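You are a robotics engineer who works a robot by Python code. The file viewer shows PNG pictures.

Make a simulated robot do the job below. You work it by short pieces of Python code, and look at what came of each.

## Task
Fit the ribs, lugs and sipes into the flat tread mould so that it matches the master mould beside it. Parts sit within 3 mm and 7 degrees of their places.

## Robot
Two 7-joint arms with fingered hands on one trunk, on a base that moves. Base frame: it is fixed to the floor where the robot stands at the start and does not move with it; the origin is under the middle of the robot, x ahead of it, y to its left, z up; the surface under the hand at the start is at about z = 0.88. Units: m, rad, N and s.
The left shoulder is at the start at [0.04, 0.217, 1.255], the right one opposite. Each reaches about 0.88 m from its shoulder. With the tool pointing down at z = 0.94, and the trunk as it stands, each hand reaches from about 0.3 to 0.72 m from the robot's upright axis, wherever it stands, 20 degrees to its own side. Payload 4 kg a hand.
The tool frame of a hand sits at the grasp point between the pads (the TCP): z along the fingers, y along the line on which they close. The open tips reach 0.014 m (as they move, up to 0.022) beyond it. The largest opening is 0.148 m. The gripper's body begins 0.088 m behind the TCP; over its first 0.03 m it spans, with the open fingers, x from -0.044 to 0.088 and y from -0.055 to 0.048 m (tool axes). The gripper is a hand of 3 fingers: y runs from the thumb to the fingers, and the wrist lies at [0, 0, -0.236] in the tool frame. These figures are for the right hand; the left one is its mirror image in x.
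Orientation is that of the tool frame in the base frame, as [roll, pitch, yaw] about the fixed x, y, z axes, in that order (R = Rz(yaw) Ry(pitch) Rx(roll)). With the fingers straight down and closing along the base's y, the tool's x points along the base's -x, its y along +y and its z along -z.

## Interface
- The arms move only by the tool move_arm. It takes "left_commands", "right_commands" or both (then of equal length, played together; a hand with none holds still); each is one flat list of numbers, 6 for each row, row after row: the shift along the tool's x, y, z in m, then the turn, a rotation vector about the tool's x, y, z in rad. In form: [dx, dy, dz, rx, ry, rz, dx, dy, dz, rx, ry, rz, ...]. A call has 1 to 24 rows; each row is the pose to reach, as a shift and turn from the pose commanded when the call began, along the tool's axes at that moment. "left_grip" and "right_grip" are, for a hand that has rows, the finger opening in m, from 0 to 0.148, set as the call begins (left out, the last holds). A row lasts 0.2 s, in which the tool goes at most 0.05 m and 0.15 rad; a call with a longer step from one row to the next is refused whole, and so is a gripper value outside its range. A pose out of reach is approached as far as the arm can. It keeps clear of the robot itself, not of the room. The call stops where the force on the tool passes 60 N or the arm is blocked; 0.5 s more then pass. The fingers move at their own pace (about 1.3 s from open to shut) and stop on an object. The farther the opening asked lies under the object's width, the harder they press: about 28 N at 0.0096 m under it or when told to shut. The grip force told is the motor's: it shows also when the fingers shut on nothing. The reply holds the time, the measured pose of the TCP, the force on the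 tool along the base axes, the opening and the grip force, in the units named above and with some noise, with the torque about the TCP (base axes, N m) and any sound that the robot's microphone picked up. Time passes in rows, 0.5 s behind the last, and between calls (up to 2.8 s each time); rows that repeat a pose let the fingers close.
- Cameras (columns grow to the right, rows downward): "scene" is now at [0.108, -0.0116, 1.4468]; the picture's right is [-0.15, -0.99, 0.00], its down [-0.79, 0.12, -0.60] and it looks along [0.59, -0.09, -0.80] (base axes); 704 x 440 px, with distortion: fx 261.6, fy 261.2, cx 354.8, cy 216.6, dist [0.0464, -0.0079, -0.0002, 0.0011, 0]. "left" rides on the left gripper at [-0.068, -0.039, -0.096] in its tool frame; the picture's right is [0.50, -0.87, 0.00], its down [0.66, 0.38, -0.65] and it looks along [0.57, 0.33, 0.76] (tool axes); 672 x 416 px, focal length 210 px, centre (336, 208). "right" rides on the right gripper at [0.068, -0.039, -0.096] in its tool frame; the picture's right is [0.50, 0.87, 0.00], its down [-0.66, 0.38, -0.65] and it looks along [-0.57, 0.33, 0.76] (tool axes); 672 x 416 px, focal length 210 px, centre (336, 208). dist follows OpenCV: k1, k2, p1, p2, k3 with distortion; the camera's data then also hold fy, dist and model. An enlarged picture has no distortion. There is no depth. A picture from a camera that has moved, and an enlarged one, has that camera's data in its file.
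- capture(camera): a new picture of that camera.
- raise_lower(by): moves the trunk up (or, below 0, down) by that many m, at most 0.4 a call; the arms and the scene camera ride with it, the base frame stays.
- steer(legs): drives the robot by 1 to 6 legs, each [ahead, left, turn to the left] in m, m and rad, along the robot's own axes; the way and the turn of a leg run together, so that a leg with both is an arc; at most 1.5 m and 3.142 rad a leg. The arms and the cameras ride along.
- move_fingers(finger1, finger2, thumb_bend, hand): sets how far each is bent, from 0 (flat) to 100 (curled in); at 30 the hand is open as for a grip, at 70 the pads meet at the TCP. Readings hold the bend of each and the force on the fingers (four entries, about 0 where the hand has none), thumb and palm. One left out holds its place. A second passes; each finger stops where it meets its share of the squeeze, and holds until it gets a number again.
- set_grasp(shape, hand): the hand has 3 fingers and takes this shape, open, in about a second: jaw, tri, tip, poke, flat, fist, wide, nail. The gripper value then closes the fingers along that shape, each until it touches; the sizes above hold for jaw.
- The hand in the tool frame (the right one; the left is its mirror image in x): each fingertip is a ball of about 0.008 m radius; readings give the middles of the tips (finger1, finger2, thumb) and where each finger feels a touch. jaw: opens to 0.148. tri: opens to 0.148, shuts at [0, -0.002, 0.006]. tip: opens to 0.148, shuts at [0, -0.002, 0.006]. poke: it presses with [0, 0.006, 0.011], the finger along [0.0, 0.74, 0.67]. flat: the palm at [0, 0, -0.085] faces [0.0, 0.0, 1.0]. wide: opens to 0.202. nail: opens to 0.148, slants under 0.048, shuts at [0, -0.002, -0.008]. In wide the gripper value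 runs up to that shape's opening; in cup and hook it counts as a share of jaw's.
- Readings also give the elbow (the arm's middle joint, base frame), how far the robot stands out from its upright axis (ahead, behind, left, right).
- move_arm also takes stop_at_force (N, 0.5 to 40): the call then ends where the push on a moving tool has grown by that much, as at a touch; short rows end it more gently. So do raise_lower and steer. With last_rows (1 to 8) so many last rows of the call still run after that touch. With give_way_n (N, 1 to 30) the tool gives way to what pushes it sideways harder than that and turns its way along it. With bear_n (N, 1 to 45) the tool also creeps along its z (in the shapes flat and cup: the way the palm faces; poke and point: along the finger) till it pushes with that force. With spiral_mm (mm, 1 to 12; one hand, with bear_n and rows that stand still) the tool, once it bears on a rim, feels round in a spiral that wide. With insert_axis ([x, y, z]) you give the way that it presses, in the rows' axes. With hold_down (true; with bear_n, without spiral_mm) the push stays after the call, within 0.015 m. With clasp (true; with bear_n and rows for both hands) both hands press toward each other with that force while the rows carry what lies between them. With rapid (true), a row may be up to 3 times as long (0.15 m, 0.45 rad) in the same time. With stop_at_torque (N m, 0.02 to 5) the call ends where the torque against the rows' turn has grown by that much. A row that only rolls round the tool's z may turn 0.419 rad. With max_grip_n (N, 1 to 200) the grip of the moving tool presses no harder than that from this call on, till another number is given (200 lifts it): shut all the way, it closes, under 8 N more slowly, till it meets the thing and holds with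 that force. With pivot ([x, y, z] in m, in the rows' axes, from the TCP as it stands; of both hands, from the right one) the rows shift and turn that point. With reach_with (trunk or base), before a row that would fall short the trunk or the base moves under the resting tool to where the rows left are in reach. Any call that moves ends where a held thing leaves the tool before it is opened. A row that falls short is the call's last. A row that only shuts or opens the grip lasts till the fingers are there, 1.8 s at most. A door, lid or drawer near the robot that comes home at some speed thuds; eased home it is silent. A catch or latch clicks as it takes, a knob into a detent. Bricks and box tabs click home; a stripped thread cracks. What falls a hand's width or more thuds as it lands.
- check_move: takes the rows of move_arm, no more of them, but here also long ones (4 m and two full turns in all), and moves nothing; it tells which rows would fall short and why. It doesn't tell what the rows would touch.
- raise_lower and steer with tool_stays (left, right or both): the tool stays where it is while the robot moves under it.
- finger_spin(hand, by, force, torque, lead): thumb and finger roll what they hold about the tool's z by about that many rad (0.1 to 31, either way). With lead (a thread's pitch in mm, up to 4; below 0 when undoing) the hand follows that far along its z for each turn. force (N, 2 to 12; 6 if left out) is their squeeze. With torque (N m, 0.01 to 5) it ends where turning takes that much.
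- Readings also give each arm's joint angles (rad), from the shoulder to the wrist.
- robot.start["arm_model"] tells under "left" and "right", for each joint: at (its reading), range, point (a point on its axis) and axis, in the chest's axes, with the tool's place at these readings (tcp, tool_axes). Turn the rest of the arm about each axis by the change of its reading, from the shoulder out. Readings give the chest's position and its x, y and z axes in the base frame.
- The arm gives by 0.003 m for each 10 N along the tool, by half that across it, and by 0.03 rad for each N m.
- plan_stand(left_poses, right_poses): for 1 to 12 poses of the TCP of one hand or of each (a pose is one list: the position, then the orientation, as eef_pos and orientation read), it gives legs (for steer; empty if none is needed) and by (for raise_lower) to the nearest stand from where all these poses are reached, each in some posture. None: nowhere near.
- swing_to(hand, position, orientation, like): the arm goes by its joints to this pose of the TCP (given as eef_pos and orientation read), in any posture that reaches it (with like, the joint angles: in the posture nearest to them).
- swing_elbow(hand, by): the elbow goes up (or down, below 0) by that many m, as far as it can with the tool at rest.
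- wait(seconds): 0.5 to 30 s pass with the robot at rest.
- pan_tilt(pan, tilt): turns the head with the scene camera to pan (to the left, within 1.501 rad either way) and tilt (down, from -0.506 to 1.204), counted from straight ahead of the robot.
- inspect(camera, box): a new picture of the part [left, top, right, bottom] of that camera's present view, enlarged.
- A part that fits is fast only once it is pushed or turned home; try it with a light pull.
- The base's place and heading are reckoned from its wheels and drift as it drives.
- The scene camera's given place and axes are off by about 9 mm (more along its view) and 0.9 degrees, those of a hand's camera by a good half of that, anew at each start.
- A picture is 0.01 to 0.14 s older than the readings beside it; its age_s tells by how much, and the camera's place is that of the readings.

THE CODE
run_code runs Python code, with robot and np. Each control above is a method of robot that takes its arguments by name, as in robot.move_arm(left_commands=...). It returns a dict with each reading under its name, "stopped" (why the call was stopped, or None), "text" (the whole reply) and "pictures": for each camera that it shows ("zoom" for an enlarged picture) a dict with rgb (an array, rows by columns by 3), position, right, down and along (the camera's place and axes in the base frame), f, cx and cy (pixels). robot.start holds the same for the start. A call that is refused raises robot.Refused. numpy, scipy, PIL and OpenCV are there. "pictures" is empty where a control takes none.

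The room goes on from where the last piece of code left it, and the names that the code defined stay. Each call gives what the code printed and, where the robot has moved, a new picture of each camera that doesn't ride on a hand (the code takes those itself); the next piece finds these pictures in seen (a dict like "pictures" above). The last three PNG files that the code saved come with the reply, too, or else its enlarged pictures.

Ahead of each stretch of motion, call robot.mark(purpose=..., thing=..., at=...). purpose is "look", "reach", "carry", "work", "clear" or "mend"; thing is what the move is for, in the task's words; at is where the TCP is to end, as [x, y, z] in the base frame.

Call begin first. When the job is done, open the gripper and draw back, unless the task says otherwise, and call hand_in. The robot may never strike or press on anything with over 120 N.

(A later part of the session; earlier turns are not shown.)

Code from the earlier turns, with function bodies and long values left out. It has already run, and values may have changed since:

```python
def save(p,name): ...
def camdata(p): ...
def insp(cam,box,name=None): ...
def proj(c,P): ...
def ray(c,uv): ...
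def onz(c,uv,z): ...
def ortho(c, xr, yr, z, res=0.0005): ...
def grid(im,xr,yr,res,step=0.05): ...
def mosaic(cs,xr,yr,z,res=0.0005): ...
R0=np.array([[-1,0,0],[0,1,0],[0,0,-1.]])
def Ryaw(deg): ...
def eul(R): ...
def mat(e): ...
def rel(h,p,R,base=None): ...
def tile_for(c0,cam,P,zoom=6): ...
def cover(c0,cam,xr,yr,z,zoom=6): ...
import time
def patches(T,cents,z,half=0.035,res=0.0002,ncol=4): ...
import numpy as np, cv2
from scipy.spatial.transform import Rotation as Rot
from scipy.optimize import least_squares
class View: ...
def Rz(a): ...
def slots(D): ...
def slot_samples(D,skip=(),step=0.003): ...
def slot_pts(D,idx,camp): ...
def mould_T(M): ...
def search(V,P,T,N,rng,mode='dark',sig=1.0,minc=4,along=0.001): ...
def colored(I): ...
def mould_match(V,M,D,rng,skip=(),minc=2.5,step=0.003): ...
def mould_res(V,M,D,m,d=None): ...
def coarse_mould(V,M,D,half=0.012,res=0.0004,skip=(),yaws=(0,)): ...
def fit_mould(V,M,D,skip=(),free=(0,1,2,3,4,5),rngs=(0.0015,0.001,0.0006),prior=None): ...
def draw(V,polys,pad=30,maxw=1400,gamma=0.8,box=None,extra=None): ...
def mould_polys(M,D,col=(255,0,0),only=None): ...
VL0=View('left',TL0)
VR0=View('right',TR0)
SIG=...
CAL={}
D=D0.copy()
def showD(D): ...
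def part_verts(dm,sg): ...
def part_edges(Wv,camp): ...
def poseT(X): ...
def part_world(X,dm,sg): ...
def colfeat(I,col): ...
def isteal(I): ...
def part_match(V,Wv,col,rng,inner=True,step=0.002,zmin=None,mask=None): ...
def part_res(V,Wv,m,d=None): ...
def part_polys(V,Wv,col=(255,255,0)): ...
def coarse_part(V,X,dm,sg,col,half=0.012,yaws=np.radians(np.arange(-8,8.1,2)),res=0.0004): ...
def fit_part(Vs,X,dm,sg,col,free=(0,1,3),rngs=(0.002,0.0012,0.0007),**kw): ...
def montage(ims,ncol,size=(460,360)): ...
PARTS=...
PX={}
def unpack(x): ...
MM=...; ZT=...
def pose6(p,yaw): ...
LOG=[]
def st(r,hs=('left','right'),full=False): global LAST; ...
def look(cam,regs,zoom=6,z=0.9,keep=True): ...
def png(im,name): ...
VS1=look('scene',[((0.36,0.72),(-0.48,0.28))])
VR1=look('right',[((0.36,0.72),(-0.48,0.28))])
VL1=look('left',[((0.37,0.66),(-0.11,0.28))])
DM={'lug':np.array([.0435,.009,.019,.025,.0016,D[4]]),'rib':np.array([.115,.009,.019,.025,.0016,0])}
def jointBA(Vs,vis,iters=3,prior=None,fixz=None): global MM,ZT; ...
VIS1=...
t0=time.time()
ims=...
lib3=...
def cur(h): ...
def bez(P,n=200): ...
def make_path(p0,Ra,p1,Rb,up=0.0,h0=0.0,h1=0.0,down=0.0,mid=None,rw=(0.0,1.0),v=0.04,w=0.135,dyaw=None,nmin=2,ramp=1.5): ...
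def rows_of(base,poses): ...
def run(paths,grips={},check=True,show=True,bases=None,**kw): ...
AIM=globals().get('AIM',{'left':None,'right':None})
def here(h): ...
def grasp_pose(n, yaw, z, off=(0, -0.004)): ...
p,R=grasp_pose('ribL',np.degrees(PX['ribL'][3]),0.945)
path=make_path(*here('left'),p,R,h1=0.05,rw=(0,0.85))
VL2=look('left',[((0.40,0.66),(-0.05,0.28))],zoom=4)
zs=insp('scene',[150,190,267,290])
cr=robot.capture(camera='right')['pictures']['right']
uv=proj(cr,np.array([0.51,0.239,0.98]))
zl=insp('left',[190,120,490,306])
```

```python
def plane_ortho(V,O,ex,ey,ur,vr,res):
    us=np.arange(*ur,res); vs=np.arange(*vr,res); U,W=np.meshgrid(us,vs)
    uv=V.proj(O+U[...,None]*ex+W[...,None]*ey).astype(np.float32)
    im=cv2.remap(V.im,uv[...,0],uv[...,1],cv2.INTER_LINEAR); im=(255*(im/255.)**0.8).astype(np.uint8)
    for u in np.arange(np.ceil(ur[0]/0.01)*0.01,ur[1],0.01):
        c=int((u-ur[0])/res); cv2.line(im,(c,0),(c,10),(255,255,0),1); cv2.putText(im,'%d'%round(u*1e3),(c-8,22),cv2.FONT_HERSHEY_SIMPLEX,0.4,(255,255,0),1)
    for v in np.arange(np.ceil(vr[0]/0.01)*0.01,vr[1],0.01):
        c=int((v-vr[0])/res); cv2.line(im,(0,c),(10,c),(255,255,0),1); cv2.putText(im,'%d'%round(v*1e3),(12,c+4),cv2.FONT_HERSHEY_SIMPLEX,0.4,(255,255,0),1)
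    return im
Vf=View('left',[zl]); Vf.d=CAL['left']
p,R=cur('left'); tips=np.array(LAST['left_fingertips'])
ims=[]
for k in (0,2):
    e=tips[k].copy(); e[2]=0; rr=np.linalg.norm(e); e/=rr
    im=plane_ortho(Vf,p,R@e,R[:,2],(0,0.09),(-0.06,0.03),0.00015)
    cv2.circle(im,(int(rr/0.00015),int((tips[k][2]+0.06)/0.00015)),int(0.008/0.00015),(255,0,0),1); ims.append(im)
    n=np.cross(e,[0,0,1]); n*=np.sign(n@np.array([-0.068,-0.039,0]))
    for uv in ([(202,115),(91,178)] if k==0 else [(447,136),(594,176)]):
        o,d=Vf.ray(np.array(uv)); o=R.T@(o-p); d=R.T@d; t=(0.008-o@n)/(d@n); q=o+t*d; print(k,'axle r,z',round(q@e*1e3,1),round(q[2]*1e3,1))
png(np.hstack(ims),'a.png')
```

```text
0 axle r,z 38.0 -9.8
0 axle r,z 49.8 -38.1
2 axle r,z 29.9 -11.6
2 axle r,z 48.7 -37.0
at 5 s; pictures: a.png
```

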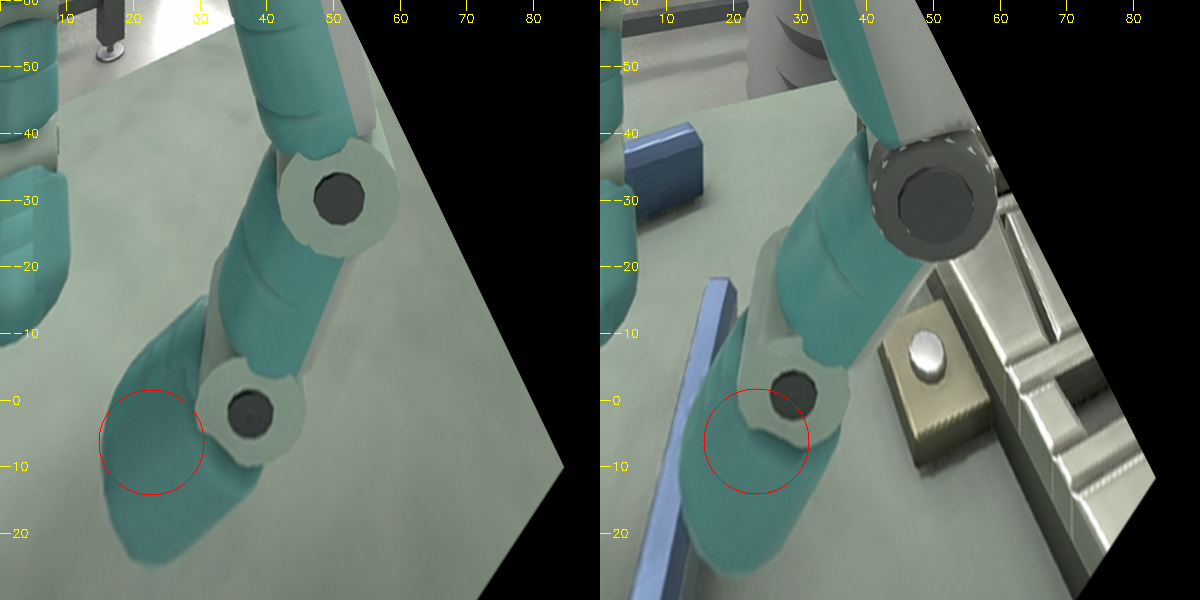

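```python
t0=time.time(); jointBA([VS1,VR1,VL1,VL2],VIS1+[['ribL']]); print(time.time()-t0)
png(draw(VL2,mould_polys(MM,D)+part_polys(VL2,part_world(PX['ribL'],DM['rib'],0))),'a.png')
print(AIM['left'][0], camdata(VL2.raw))
for V in (VL0,VL1,VL2):
    rd=getattr(V,'rd',robot.start); p=np.array(rd['left_eef_pos']); R=mat(rd['left_orientation'])
    print(np.round(R.T@(V.p-p)*1e3,2), np.round(Rot.from_matrix(R.T@V.R).as_rotvec()*1e3,1))
for V in (VR0,VR1):
    rd=getattr(V,'rd',robot.start); p=np.array(rd['right_eef_pos']); R=mat(rd['right_orientation'])
    print(np.round(R.T@(V.p-p)*1e3,2), np.round(Rot.from_matrix(R.T@V.R).as_rotvec()*1e3,1))
```

```text
mould [476.3  19.6 897.3] -1.06 table 875.8 res 0.118
left [ 1.2 -2.  -1.8  2.5 -0.4 -2.8]
right [-1.1 -4.7 -2.1  3.3 -6.7  3.8]
scene [ 7.1 -4.2 -1.  -3.2  7.3  2.1]
per view [[ 0.  -0.  -0.  -0.   0.1  0. ]
 [-0.  -0.  -0.   0.1 -0.3  0.2]
 [ 0.1 -0.1  0.6  0.2 -0.8  0.4]
 [-0.1  0.1 -0.6 -0.1  0.8 -0.5]]
f3 [402.5 242.5] 81.65
f4 [ 613.3 -140.6] 15.17
f6 [ 667.1 -225.6] -52.69
gf [ 394.5 -448.6] -33.64
gn [ 678.4 -301.4] 62.57
n1 [611.7 230.8] 64.89
n2 [602.  130.5] 65.8
n5 [ 555.6 -169. ] -5.43
ribA [ 462.2 -163.3] -0.86
ribB [ 665.4 -406.8] 67.86
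ribL [511.5 231.2] 16.86
ribP [ 404.  -336.9] 90.83
36.447664737701416
[0.51026665 0.2394931  0.945     ] {'position': array([0.5844, 0.2219, 1.0415]), 'right': array([-0.2253, -0.9743, -0.0026]), 'down': array([-0.7385,  0.169 ,  0.6528]), 'along': array([-0.6355,  0.149 , -0.7575]), 'f': 209.8, 'cx': 336.0, 'cy': 208.0, 'age_s': 0.028}
[-68.53 -39.3  -95.79] [ -643.1   371.4 -1000.8]
[-68.32 -38.92 -96.91] [ -646.1   374.3 -1001.7]
[-66.67 -37.4  -94.7 ] [ -644.5   376.3 -1001.3]
[ 68.17 -37.79 -97.03] [-642.9 -373.6 1001.4]
[ 68.17 -39.68 -97.06] [-645.7 -371.8 1001.9]
at 5 s; pictures: a.png
```

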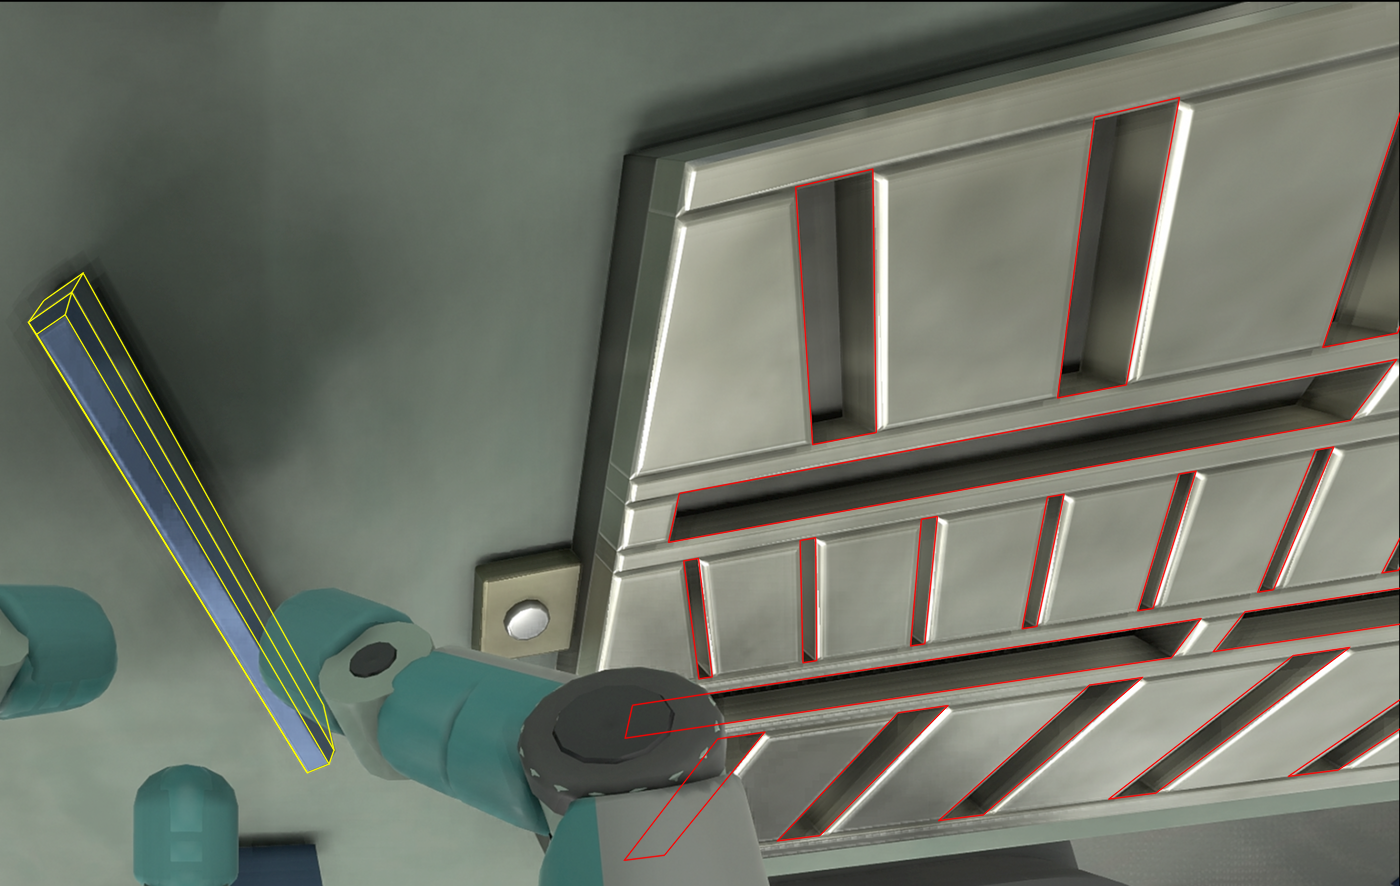

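```python
for c in (VR1.raw,cr,robot.capture(camera='right')['pictures']['right']): print(c['position'],c['right'],c['along'],c['age_s'])
for c in (VL2.raw,zl,robot.capture(camera='left')['pictures']['left']): print(c['position'],c['right'],c['along'],c['age_s'])
for c in (VS1.raw,zs,seen['scene']): print(c['position'],c['right'],c['along'],c['age_s'])
for l in LOG: print(l['t'],l['right_eef_pos'],l['right_orientation'],l['right_joint angles'],l['chest position'],l['robot x, y, heading'],l['chest axes'])
print(LAST['text'])
```

```text
[ 0.3502 -0.1682  1.2889] [-0.4989  0.8667  0.0022] [ 0.5654  0.3274 -0.757 ] 0.04
[ 0.3517 -0.1679  1.2879] [-4.981e-01  8.671e-01  7.000e-04] [ 0.5646  0.325  -0.7588] 0.025
[ 0.3517 -0.1679  1.2879] [-4.981e-01  8.671e-01  7.000e-04] [ 0.5646  0.325  -0.7588] 0.025
[0.5844 0.2219 1.0415] [-0.2253 -0.9743 -0.0026] [-0.6355  0.149  -0.7575] 0.028
[0.5844 0.2219 1.0415] [-0.2253 -0.9743 -0.0026] [-0.6355  0.149  -0.7575] 0.028
[0.5844 0.2219 1.0415] [-0.2253 -0.9743 -0.0026] [-0.6355  0.149  -0.7575] 0.028
[ 0.1656 -0.0116  1.4469] [-0.1487 -0.9889  0.0011] [ 0.5955 -0.0904 -0.7982] 0.039
[ 0.1666 -0.0118  1.4468] [-0.1488 -0.9889  0.0011] [ 0.595  -0.0904 -0.7986] 0.025
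[ 0.1666 -0.0118  1.4468] [-0.1488 -0.9889  0.0011] [ 0.595  -0.0904 -0.7986] 0.025
2.0 [0.4183, -0.1285, 1.1918] [3.141, -0.001, 3.141] [1.843, 0.595, -1.271, 2.14, -1.958, 2.285, 2.375] [0.0646, 0.0009, 1.2548] [0.059, -0.0008, -0.001] [[1.0, 0.0003, -0.0036], [-0.0003, 1.0, -0.0006], [0.0036, 0.0006, 1.0]]
4.8 [0.4185, -0.1294, 1.1907] [3.141, -0.003, 3.141] [1.841, 0.595, -1.272, 2.138, -1.958, 2.285, 2.375] [0.0651, 0.0003, 1.2535] [0.0589, -0.0008, -0.001] [[1.0, 0.0003, -0.0043], [-0.0003, 1.0, -0.0004], [0.0043, 0.0004, 1.0]]
t: 4.8
left_eef_pos: [0.5101, 0.2388, 0.9466]
left_orientation: [3.138, 0.005, -2.847]
left_wrist_force: [0.1, 0.1, -0.5]
left_wrist_torque: [-0.02, 0.04, 0.0]
left_width: 0.0298
left_grip_force: 0.0
left_shape: jaw
left_bend: [62.0, 62.0, 62.0]
left_finger forces: [0.0, 0.1, 0.0, 0.1, 0.0, 0.0]
left_fingertips: [[-0.0196, 0.0115, 0.0063], [0.0197, 0.0107, 0.0061], [-0.0001, -0.0234, 0.0062]]
left_joint angles: [1.443, 0.86, -1.634, 1.972, -2.258, 1.754, -0.691]
left_elbow: [0.357, 0.4711, 1.2197]
right_eef_pos: [0.4185, -0.1294, 1.1907]
right_orientation: [3.141, -0.003, 3.141]
right_wrist_force: [0.7, 0.4, -0.1]
right_wrist_torque: [-0.01, 0.04, 0.0]
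right_width: 0.148
right_grip_force: 0.2
right_shape: jaw
right_bend: [30.0, 30.0, 30.0]
right_finger forces: [0.0, 0.1, 0.0, 0.0, 0.1, 0.1]
right_fingertips: [[0.0717, 0.041, 0.0063], [-0.0707, 0.0411, 0.0058], [-0.0005, -0.0822, 0.006]]
right_joint angles: [1.841, 0.595, -1.272, 2.138, -1.958, 2.285, 2.375]
right_elbow: [0.404, -0.396, 1.3475]
left joints allow a turn about the tool's z of: [2.443, -4.189]
trunk travel left (down, up): [-0.425, 0.081]
robot x, y, heading: [0.0589, -0.0008, -0.001]
stands out: [0.555, 0.276, 0.54, 0.467]
chest position: [0.0651, 0.0003, 1.2535]
chest axes: [[1.0, 0.0003, -0.0043], [-0.0003, 1.0, -0.0004], [0.0043, 0.0004, 1.0]]
head pan, tilt: [-0.15, 0.922]
at 5 s; pictures: none, as the robot has not moved
```

```python
RCT={}; PCT={'left':np.array([-0.068,-0.0392,-0.096]),'right':np.array([0.068,-0.0392,-0.096])}
RCT['left']=Rot.from_rotvec(np.array([-644.5,373.3,-1001.5])*1e-3).as_matrix(); RCT['right']=Rot.from_rotvec(np.array([-644.5,-373.3,1001.5])*1e-3).as_matrix()
print(RCT['left'].T)
def toolview(V):
    import copy
    W=copy.copy(V); W.p=PCT[V.cam].copy(); W.R=RCT[V.cam].copy(); W.d=CAL[V.cam].copy(); return W
Tt=[insp('left',[l,t,l+112,t+70]) for l in (245,340) for t in (135,190)]
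Vt=toolview(View('left',Tt))
def ball(V,c,r=0.008):
    o=V.pose()[0]; a=(c-o)/np.linalg.norm(c-o); e1=np.cross(a,[0,0,1.]); e1/=np.linalg.norm(e1); e2=np.cross(a,e1); t=np.linspace(0,2*np.pi,40)[:,None]
    return c+r*(np.cos(t)*e1+np.sin(t)*e2)
tips=np.array(LAST['left_fingertips'])
png(draw(Vt,[(ball(Vt,c),(255,0,0)) for c in tips]+[(c[None],(255,255,0)) for c in tips],pad=60),'a.png')
print(Vt.proj(tips))
```

```text
[[ 4.99223026e-01 -8.66473241e-01 -7.02646951e-04]
 [ 6.55535583e-01  3.78220247e-01 -6.53622631e-01]
 [ 5.66612275e-01  3.25842858e-01  7.56820297e-01]]
[[332.32179429 295.48971187]
 [538.23170822 537.24606484]
 [737.44242819 292.56904891]]
at 5 s; pictures: a.png
```

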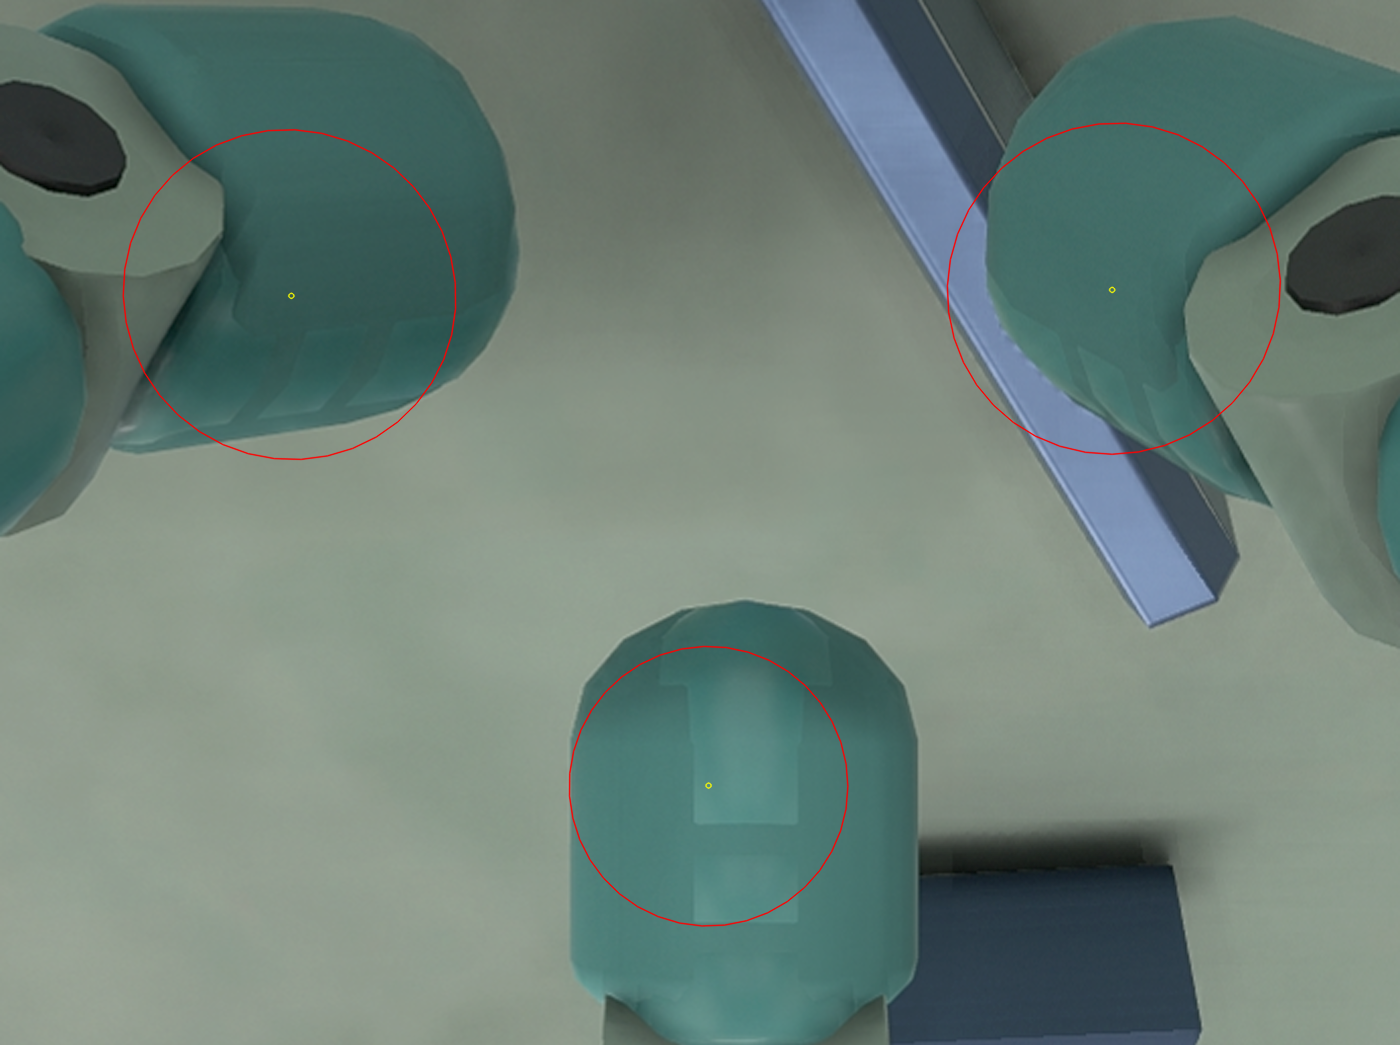

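```python
lib4=r'''
def implied(V,p=None,R=None):
    p=V.p if p is None else p; R=V.R if R is None else R
    Rt=R@RCT[V.cam].T; return p-Rt@PCT[V.cam],Rt
def fuse_given(V):
    """mean of the two noisy sources for the tool pose"""
    if hasattr(V,'given'): return V.given
    if V.cam=='scene': V.given=(V.p.copy(),V.R.copy()); return V.given
    p1,R1=implied(V); p2=np.array(V.rd[V.cam+'_eef_pos']); R2=mat(V.rd[V.cam+'_orientation'])
    V.src=(p1,R1,p2,R2)
    V.given=((p1+p2)/2,Rot.from_matrix([R1,R2]).mean().as_matrix()); return V.given
def set_tool(V,p,R):
    V.tool=(p,R)
    if V.cam=='scene': V.p,V.R=p,R
    else: V.p=p+R@PCT[V.cam]; V.R=R@RCT[V.cam]
    V.d=CAL[V.cam].copy()
def perturb(T,e): return T[0]+e[:3],Rot.from_rotvec(e[3:]).as_matrix()@T[1]
FILLED=globals().get('FILLED',{})
def occl_mask(V,m):
    return m
def register(V,coarse=True,quiet=False,sp=0.0007,sr=0.0015,usemould=True):
    G=fuse_given(V); set_tool(V,*G); e=np.zeros(6); V.meas=None; n=0; med=0
    if usemould:
        skip=tuple(FILLED)
        M=coarse_mould(V,MM,D,half=0.005,skip=skip,yaws=np.radians([-.5,0,.5])) if coarse else MM.copy()
        m=mould_match(V,M,D,0.001,skip)
        if len(m['g'])>60:
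            for rng in (0.001,0.0007,0.0005):
                def f(e):
                    set_tool(V,*perturb(G,e)); r=mould_res(V,MM,D,m)/0.00012
                    if rng<0.001: r=np.sign(r)*np.sqrt(np.log1p(r*r))
                    else: r=np.sign(r)*np.sqrt(2*(np.sqrt(1+r*r)-1))
                    return np.concatenate([r*0.4,e/np.array([sp]*3+[sr]*3)])
                s=least_squares(f,e,x_scale=1e-3); e=s.x; f(e); m=mould_match(V,MM,D,rng,skip)
            r=mould_res(V,MM,D,m); n=len(r); med=np.median(np.abs(r))
            # camera pose against the mould, with its information, for the calibration
            d0=V.d.copy(); w=0.4/0.00012/np.sqrt(1+(r/0.00012)**2)
            J=np.stack([(mould_res(V,MM,D,m,d0+1e-5*np.eye(6)[k])-r)/1e-5 for k in range(6)],1)*w[:,None]
            Q,U=np.linalg.qr(J); b=Q.T@(r*w/np.sqrt(1+(r/0.00012)**2)); pc,Rc=V.pose(); pm,Rm=mould_T(MM)
            V.meas=dict(cam=V.cam,G=G,p=Rm.T@(pc-pm),R=Rm.T@Rc,U=U,b=b,t=V.rd['t'],load=np.linalg.norm(V.rd.get(V.cam+'_wrist_force',[0])))
    set_tool(V,*perturb(G,e))
    if not quiet: print('reg',V.cam,'n',n,'med %.3f'%(med*1e3),'corr',np.round(e*1e3,1),'tool',np.round(V.tool[0]*1e3,2),np.round(Rot.from_matrix(V.tool[1]@R0.T).as_euler('xyz',degrees=True),2) if V.cam!='scene' else '')
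    return V
MEAS=globals().get('MEAS',[]); TIPP=globals().get('TIPP',{}); EXTRA=globals().get('EXTRA',[])
def calib(scale_free=False,quiet=False):
    global MM,ZT
    cams=['scene','left','right']; n=len(MEAS)
    def f(x):
        pm,Rm=mould_T(x[:4]); out=[]; k=1+x[22]
        for i,q in enumerate(MEAS):
            e=x[23+6*i:29+6*i]; p,R=perturb(q['G'],e); c=q['cam']; d=x[4+6*cams.index(c):10+6*cams.index(c)]
            if c!='scene': p,R=p+R@PCT[c],R@RCT[c]
            p,R=p+R@d[:3],R@Rot.from_rotvec(d[3:]).as_matrix()
            p=Rm.T@(p-pm)/k; R=Rm.T@R
            out+=[q['U']@np.r_[q['R'].T@(p-q['p']),Rot.from_matrix(q['R'].T@R).as_rotvec()]+q['b'],e/np.array([.0006]*3+[.0012]*3)]
        for j,c in enumerate(cams):
            d=x[4+6*j:10+6*j]; out.append(d/SIG[c])
            if c in TIPP: out.append([(d[0]+0.135*d[4]-TIPP[c][0])/0.0004,(d[1]-0.135*d[3]-TIPP[c][1])/0.0012])
        out.append([x[22]/(0.01 if scale_free else 1e-6)])
        for fn in EXTRA: out.append(fn(x))
        return np.concatenate(out)
    from scipy.sparse import lil_matrix
    x0=np.concatenate([MM[:4]]+[CAL[c] for c in cams]+[[0],np.zeros(6*n)]); x=x0
    for it in range(3):
        r=f(x); J=np.zeros((len(r),len(x)))
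        for k in range(23): xx=x.copy(); xx[k]+=1e-6; J[:,k]=(f(xx)-r)/1e-6
        for k in range(6):
            xx=x.copy(); xx[23+k::6]+=1e-6; dr=(f(xx)-r)/1e-6
            for i in range(n): J[12*i:12*i+12,23+6*i+k]=dr[12*i:12*i+12]
        x=x-np.linalg.lstsq(J,r,rcond=None)[0]
    sd=np.sqrt(np.diag(np.linalg.inv(J.T@J)))
    print('mould',np.round(x[:3]*1e3,2),round(np.degrees(x[3]),2),'sd',np.round(sd[:4]*1e3,2),'scale %.4f+-%.4f'%(x[22],sd[22]))
    if not quiet:
        for j,c in enumerate(cams): print(c,np.round(x[4+6*j:10+6*j]*1e3,1),'sd',np.round(sd[4+6*j:10+6*j]*1e3,1))
        print('rms view corr',np.round(np.sqrt((x[23:].reshape(-1,6)**2).mean(0))*1e3,2))
    if not scale_free:
        old=mould_T(MM); MM=np.r_[x[:4],0,0]; new=mould_T(MM); dz=MM[2]-old[0][2]; ZT+=dz; dy=np.arctan2(*(new[1]@old[1].T)[[1,0],0])
        for k in PX: PX[k][:3]=new[0]+new[1]@old[1].T@(PX[k][:3]-old[0]); PX[k][3]+=dy
        for j,c in enumerate(cams): CAL[c]=x[4+6*j:10+6*j].copy()
    return x
'''
open('vlib4.py','w').write(lib4); exec(lib4)
# exact nominal mount
def mk(rt,al):
    rt=np.array(rt)/np.linalg.norm(rt); al=np.array(al); al=al-rt*(al@rt); al/=np.linalg.norm(al); return np.array([rt,np.cross(al,rt),al]).T
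RCT['left']=mk([.5,-.8660,0],[.5657,.3266,.7572]); RCT['right']=mk([.5,.8660,0],[-.5657,.3266,.7572])
TIPP['left']=(-0.00105,0.0003)
for V in (VS1,VR1,VL1,VL2):
    register(V); MEAS.append(V.meas)
calib(); calib(True,True)
register(VL2)
X,m,r=fit_part([VL2],np.r_[PX['ribL'][:2],ZT,PX['ribL'][3]],DM['rib'],0,'blue'); print(np.round(X[:3]*1e3,2),np.degrees(X[3]),len(r),np.median(np.abs(r)))
X2,m,r=fit_part([VL2],X,DM['rib'],0,'blue',free=(0,1,2,3)); print(np.round(X2[:3]*1e3,2),np.degrees(X2[3]),len(r),np.median(np.abs(r)),PX['ribL'])
```

```text
reg scene n 891 med 0.093 corr [ 0.1 -0.2 -0.1  0.3  0.  -0.4] tool [ 165.67  -11.77 1446.82] 
reg right n 877 med 0.123 corr [-0.2  0.1 -0.2  0.4 -1.1 -0.9] tool [ 418.05 -128.59 1192.18] [ 0.1  -0.01 -0.1 ]
reg left n 633 med 0.085 corr [-0.6  0.4  0.5  1.3  0.4  1. ] tool [ 570.37  290.19 1126.36] [0.06 0.03 0.06]
reg left n 421 med 0.130 corr [-0.6  0.4  0.3 -0.1  1.4  1. ] tool [508.5  239.69 946.32] [ 0.18 -0.11 16.99]
mould [476.22  21.98 897.89] -0.94 sd [1.3  0.72 1.62 2.92] scale -0.0000+-0.0000
scene [ 5.6 -4.3 -1.4 -3.2  5.6  0.9] sd [1.3 1.9 1.4 1.6 2.2 2.6]
left [-1.2  0.1 -1.3  1.   1.2 -5.3] sd [0.5 1.  1.9 1.  2.1 2.3]
right [ 0.7 -3.6 -1.4  2.2 -5.6  2.6] sd [1.4 1.6 1.4 1.5 2.3 2.5]
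rms view corr [0.31 0.14 0.09 0.32 0.25 0.2 ]
mould [476.56  22.44 898.59] -0.94 sd [1.38 0.97 1.89 2.92] scale -0.0024+-0.0034
reg left n 419 med 0.134 corr [ 0.4  0.2 -0.1 -0.4  0.4  0.6] tool [509.47 239.51 945.89] [ 0.15 -0.17 16.97]
[510.67 233.69 876.38] 16.923168119178687 119 0.00011779108552210545
[509.49 233.71 874.97] 16.931779788068273 122 0.00011931886189623224 [0.51094608 0.23365276 0.87637751 0.29647058 0.         0.        ]
at 5 s; pictures: none, as the robot has not moved
```

```python
PX['ribL']=X.copy(); AIM['left']=VL2.tool
p,R=grasp_pose('ribL',np.degrees(X[3]),ZT+0.024,off=(0,-0.0042))
robot.mark(purpose='reach',thing='plain rib',at=list(p))
r=run({'left':make_path(*here('left'),p,R,down=0.02,v=0.03)})
r=run({'left':[(p,R)]},{'left':0.0},max_grip_n=12)
print(r['text'])
VL3=look('left',[((0.44,0.60),(0.0,0.27))],zoom=4); register(VL3)
save(VL3.raw,'a.png')
Xg,m,rr=fit_part([VL3],PX['ribL'],DM['rib'],0,'blue',free=(0,1,3,4)); print(np.round(Xg[:3]*1e3,2),np.degrees(Xg[3:]),len(rr))
png(draw(VL3,part_polys(VL3,part_world(Xg,DM['rib'],0)),pad=150,maxw=1200),'b.png')
```

```text
t 6.0 stopped: None
left [509.2 237.1 901.1] rpy [-0.15  0.29 16.99] F [-0.4, -0.2, -0.5] T [-0.02, 0.0, 0.03] w 0.0302 g 0.2
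  tips [[-0.0194, 0.0117, 0.006], [0.0207, 0.0119, 0.0059], [-0.0001, -0.0234, 0.0062]] bend [62.0, 62.0, 62.0] ff [0.0, 0.0, 0.0, 0.1, 0.0, 0.1] q [1.347, 0.84, -1.648, 1.925, -2.3, 1.667, -0.667]
  | left joints allow a turn about the tool's z of: [2.618, -4.189]
t 7.4 stopped: None
left [510.1 236.6 900.3] rpy [-0.15  0.29 16.99] F [-0.4, -1.0, 0.2] T [-0.04, -0.02, 0.04] w 0.0101 g 12.4
  tips [[-0.0103, 0.0053, 0.0051], [0.0061, 0.0053, 0.0063], [0.0002, -0.0173, 0.0064]] bend [68.0, 70.0, 66.0] ff [0.3, 2.3, 0.0, 0.0, 2.8, 0.0] q [1.347, 0.841, -1.648, 1.925, -2.3, 1.667, -0.668]
  | left joints allow a turn about the tool's z of: [2.618, -4.189]
t: 7.4
left_eef_pos: [0.5101, 0.2366, 0.9003]
left_orientation: [-3.139, -0.005, -2.845]
left_wrist_force: [-0.4, -1.0, 0.2]
left_mean force: [-0.04, -0.04, 0.2]
left_wrist_torque: [-0.04, -0.02, 0.04]
left_width: 0.0101
left_grip_force: 12.4
left_shape: jaw
left_bend: [68.0, 70.0, 66.0]
left_finger forces: [0.3, 2.3, 0.0, 0.0, 2.8, 0.0]
left_fingertips: [[-0.0103, 0.0053, 0.0051], [0.0061, 0.0053, 0.0063], [0.0002, -0.0173, 0.0064]]
left_touch: [[-0.0097, -0.0013, 0.0054], [0.0066, -0.0007, 0.0061], [-0.0009, -0.0109, 0.0061]]
left_joint angles: [1.347, 0.841, -1.648, 1.925, -2.3, 1.667, -0.668]
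left_elbow: [0.3568, 0.4709, 1.1915]
right_eef_pos: [0.4185, -0.1294, 1.1907]
right_orientation: [3.141, -0.003, 3.141]
right_wrist_force: [0.4, -0.2, -0.1]
right_mean force: [0.02, 0.02, -0.21]
right_wrist_torque: [0.01, 0.02, 0.0]
right_width: 0.148
right_grip_force: 0.1
right_shape: jaw
right_bend: [30.0, 30.0, 30.0]
right_finger forces: [0.1, 0.0, 0.1, 0.0, 0.0, 0.1]
right_fingertips: [[0.0717, 0.041, 0.0063], [-0.0707, 0.0411, 0.0058], [-0.0005, -0.0822, 0.006]]
right_joint angles: [1.841, 0.595, -1.272, 2.138, -1.958, 2.285, 2.374]
right_elbow: [0.404, -0.396, 1.3475]
left joints allow a turn about the tool's z of: [2.618, -4.189]
trunk travel left (down, up): [-0.425, 0.081]
robot x, y, heading: [0.0589, -0.0007, -0.001]
stands out: [0.556, 0.276, 0.537, 0.467]
chest position: [0.065, 0.0003, 1.2535]
chest axes: [[1.0, 0.0003, -0.0042], [-0.0003, 1.0, -0.0005], [0.0042, 0.0005, 1.0]]
head pan, tilt: [-0.15, 0.922]
reg left n 260 med 0.097 corr [-0.2  1.3  0.1 -0.3  0.8 -0.3] tool [509.27 237.96 900.21] [-0.15  0.37 16.97]
[511.13 232.79 876.38] [17.2666601  -0.93866963  0.        ] 113
at 7 s; pictures: scene, a.png, b.png
```

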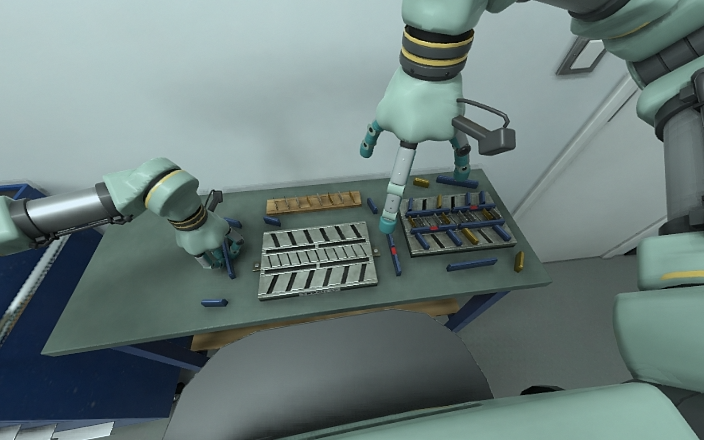

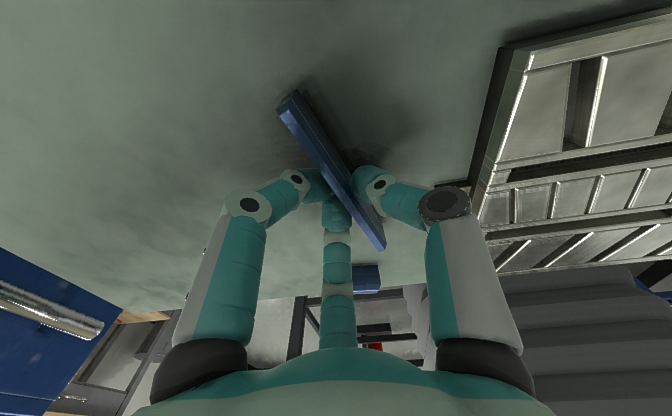

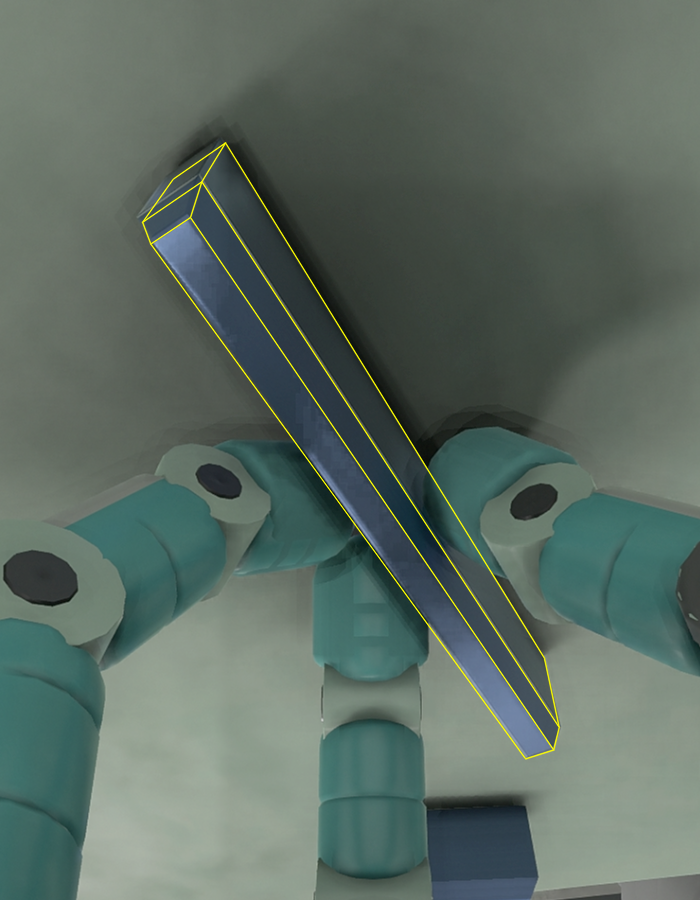

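```python
lib5=r'''
def slot_pose(s,dz):
    q=slots(D)[s]; c=q.mean(0); pm,Rm=mould_T(MM)
    a={'F':D[4],'N':-D[4],'S':D[8],'R':np.pi/2}[s[0]]
    return pm+Rm@np.array([c[0],c[1],dz]),Rm@Rz(a)
def Tinv(T): return -T[1].T@T[0],T[1].T
def Tmul(A,B): return A[0]+A[1]@B[0],A[1]@B[1]
def X_of(T):
    p,R=T; yaw=np.arctan2(R[1,0],R[0,0]); rv=Rot.from_matrix(Rz(-yaw)@R).as_rotvec()
    for _ in range(3): yaw+=rv[2]; rv=Rot.from_matrix(Rz(-yaw)@R).as_rotvec()
    return np.r_[p,yaw,rv[:2]]
def showT(tag,T):
    print(tag,np.round(T[0]*1e3,2),'rot',np.round(np.degrees(Rot.from_matrix(R0.T@T[1]).as_rotvec()),2))
def yaw_of(R): return np.degrees(np.arctan2(-R[1,0],-R[0,0]))
def tool_for(s,dz,TH,near):
    """tool pose that puts the held part over slot s with its bottom dz over the top face; the 180 degree choice nearest to yaw near"""
    p,R=slot_pose(s,dz); c=[Tmul((p,R@Rz(a)),Tinv(TH)) for a in (0,np.pi)]
    return min(c,key=lambda T:abs((yaw_of(T[1])-near+180)%360-180))
def fit_held(V,TH,dm,sg,col,sp=(0.001,0.001,0.001),sr=(0.02,0.02,0.02),rngs=(0.0025,0.0015,0.0008,0.0005),**kw):
    T0=Tmul(V.tool,TH); e=np.zeros(6); Pv=part_verts(dm,sg); c=np.array([0,0,0.018]); sig=np.r_[sp,sr]
    def T(e): R=T0[1]@Rot.from_rotvec(e[3:]).as_matrix(); return T0[0]+T0[1]@(c+e[:3])-R@c,R
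    def W(e): p,R=T(e); return Pv@R.T+p
    for rng in rngs:
        m=part_match(V,W(e),col,rng,inner=rng<0.001,step=0.0012,**kw)
        def f(e):
            r=part_res(V,W(e),m)/(0.00012 if rng<0.001 else 0.0003); return np.r_[0.5*np.sign(r)*np.sqrt(np.log1p(r*r)),e/sig]
        s=least_squares(f,e,x_scale=1e-3); e=s.x
    sd=np.sqrt(np.diag(np.linalg.inv(s.jac.T@s.jac)))
    print('held: n',len(m['a']),'med %.3f'%(np.median(np.abs(part_res(V,W(e),m)))*1e3),'shift',np.round(e[:3]*1e3,2),'turn',np.round(np.degrees(e[3:]),2),'sd',np.round(sd[:3]*1e3,2),np.round(np.degrees(sd[3:]),2))
    return Tmul(Tinv(V.tool),T(e)),W(e),m
def in_slot(s,T):
    p,R=slot_pose(s,0); q=R.T@(T[0]-p); Rr=R.T@T[1]
    if Rr[0,0]<0: Rr=Rr@Rz(np.pi)
    rv=np.degrees(Rot.from_matrix(Rr).as_rotvec())
    print('against slot',s,'along/across/up mm',np.round(q*1e3,2),'roll/pitch/yaw',np.round(rv,2)); return q,rv
'''
open('vlib5.py','w').write(lib5); exec(lib5)
MEAS.append(VL3.meas)
TH=Tmul(Tinv(VL3.tool),poseT(Xg)); showT('part in tool',TH)
TH0=Tmul(Tinv(VL3.tool),poseT(np.r_[Xg[:4],0,0]))
Tg=tool_for('RFL',0.008,TH0,90); print(Tg[0],yaw_of(Tg[1]))
path=make_path(*here('left'),*Tg,up=0.02,h0=0.05,h1=0.04,down=0.005,rw=(0.08,0.92)); print(len(path))
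robot.mark(purpose='carry',thing='plain rib',at=list(Tg[0]))
r=run({'left':path},{'left':0.0},max_grip_n=20); print(r.get('left_touch'))
VL4=look('left',[((0.40,0.57),(-0.10,0.17))],zoom=4); register(VL4)
TH1,W,m=fit_held(VL4,TH,DM['rib'],0,'blue'); showT('part in tool',TH1); in_slot('RFL',Tmul(VL4.tool,TH1))
save(VL4.raw,'a.png')
png(draw(VL4,part_polys(VL4,W)+mould_polys(MM,D,only=['RFL','S2','S3','F2']),pad=100,maxw=1400),'b.png')
```

```text
part in tool [-0.43 -5.43 23.84] rot [-0.79 -0.37  0.3 ]
[0.49780539 0.08344335 0.92972029] 88.76341214513421
14
t 10.8 stopped: None
left [499.3  83.1 930.6] rpy [-3.000e-02  4.000e-01  8.907e+01] F [0.2, -0.9, -2.0] T [-0.02, 0.0, 0.03] w 0.0112 g 20.2
  tips [[-0.0067, 0.0047, 0.0034], [0.0038, 0.0047, 0.0044], [-0.0007, -0.0146, 0.0052]] bend [71.0, 71.0, 65.0] ff [0.1, 0.0, 0.0, 0.0, 17.3, 0.1] q [1.243, 0.466, -1.417, 1.92, -2.538, 2.044, 0.716]
  | left joints allow a turn about the tool's z of: [4.189, -2.443]
[None, None, [0.0003, -0.01, 0.0054]]
reg left n 466 med 0.130 corr [-1.2  2.6 -0.2  1.  -0.4 -0.1] tool [498.01  85.31 930.59] [-0.09  0.38 89.01]
held: n 164 med 0.083 shift [-0.24  0.5  -1.33] turn [-2.5   1.68 -0.77] sd [0.16 0.23 0.49] [0.92 0.44 0.18]
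part in tool [ 0.34 -5.73 25.14] rot [-3.29  1.3  -0.49]
against slot RFL along/across/up mm [ 1.11 -0.44  7.56] roll/pitch/yaw [-3.38  1.68 -0.54]
at 11 s; pictures: scene, a.png, b.png
```

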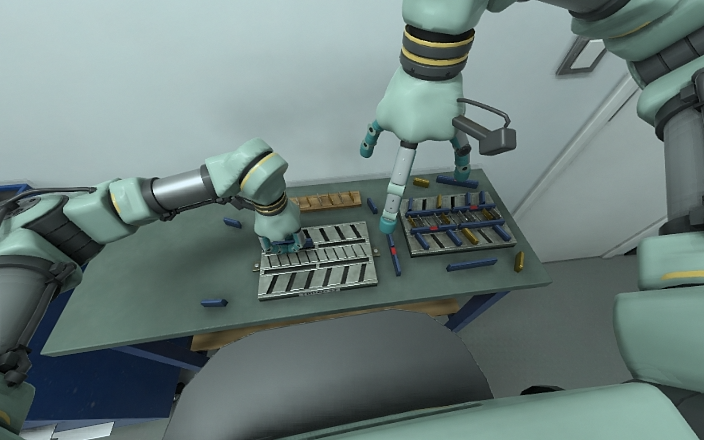

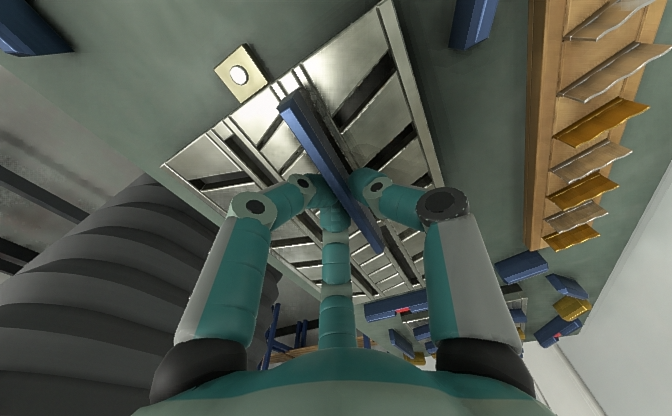

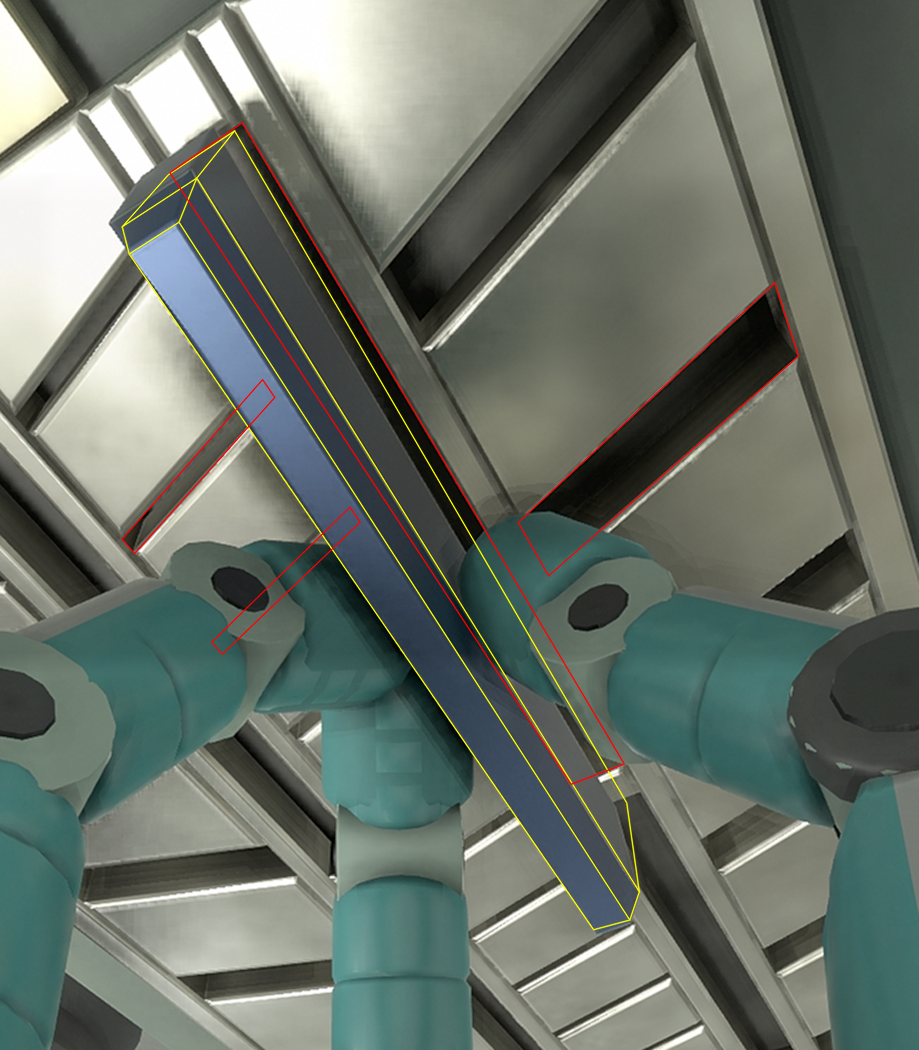

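```python
VL4b=look('left',[((0.49,0.515),(0.02,0.155))],zoom=6,z=0.915); set_tool(VL4b,*VL4.tool)
VS4=look('scene',[((0.39,0.57),(-0.11,0.16))]); register(VS4)
VR4=look('right',[((0.39,0.57),(-0.11,0.16))]); register(VR4)
u=VL4b.proj(W); c=u[[0,3,4,7,8,11]].mean(0) if u[0,1]<u[1,1] else u[[1,2,5,6,9,10]].mean(0)
png(draw(VL4b,[(W[:1],(255,255,0))],box=[c[0]-170,c[1]-130,c[0]+300,c[1]+330],gamma=0.55,maxw=1300),'a.png')
png(np.vstack([cv2.resize(x,(1300,int(x.shape[0]*1300/x.shape[1]))) for x in [draw(V,part_polys(V,W),pad=30,gamma=0.6) for V in (VS4,VR4)]]),'b.png')
```

```text
reg scene n 759 med 0.118 corr [ 0.1  0.2  0.1 -0.5  0.5 -0.2] tool [ 167.15  -12.26 1446.75] 
reg right n 762 med 0.155 corr [-0.7  0.7 -0.6 -0.4  1.2 -0.9] tool [ 419.71 -129.34 1191.36] [ 0.13  0.13 -0.12]
at 11 s; pictures: a.png, b.png
```

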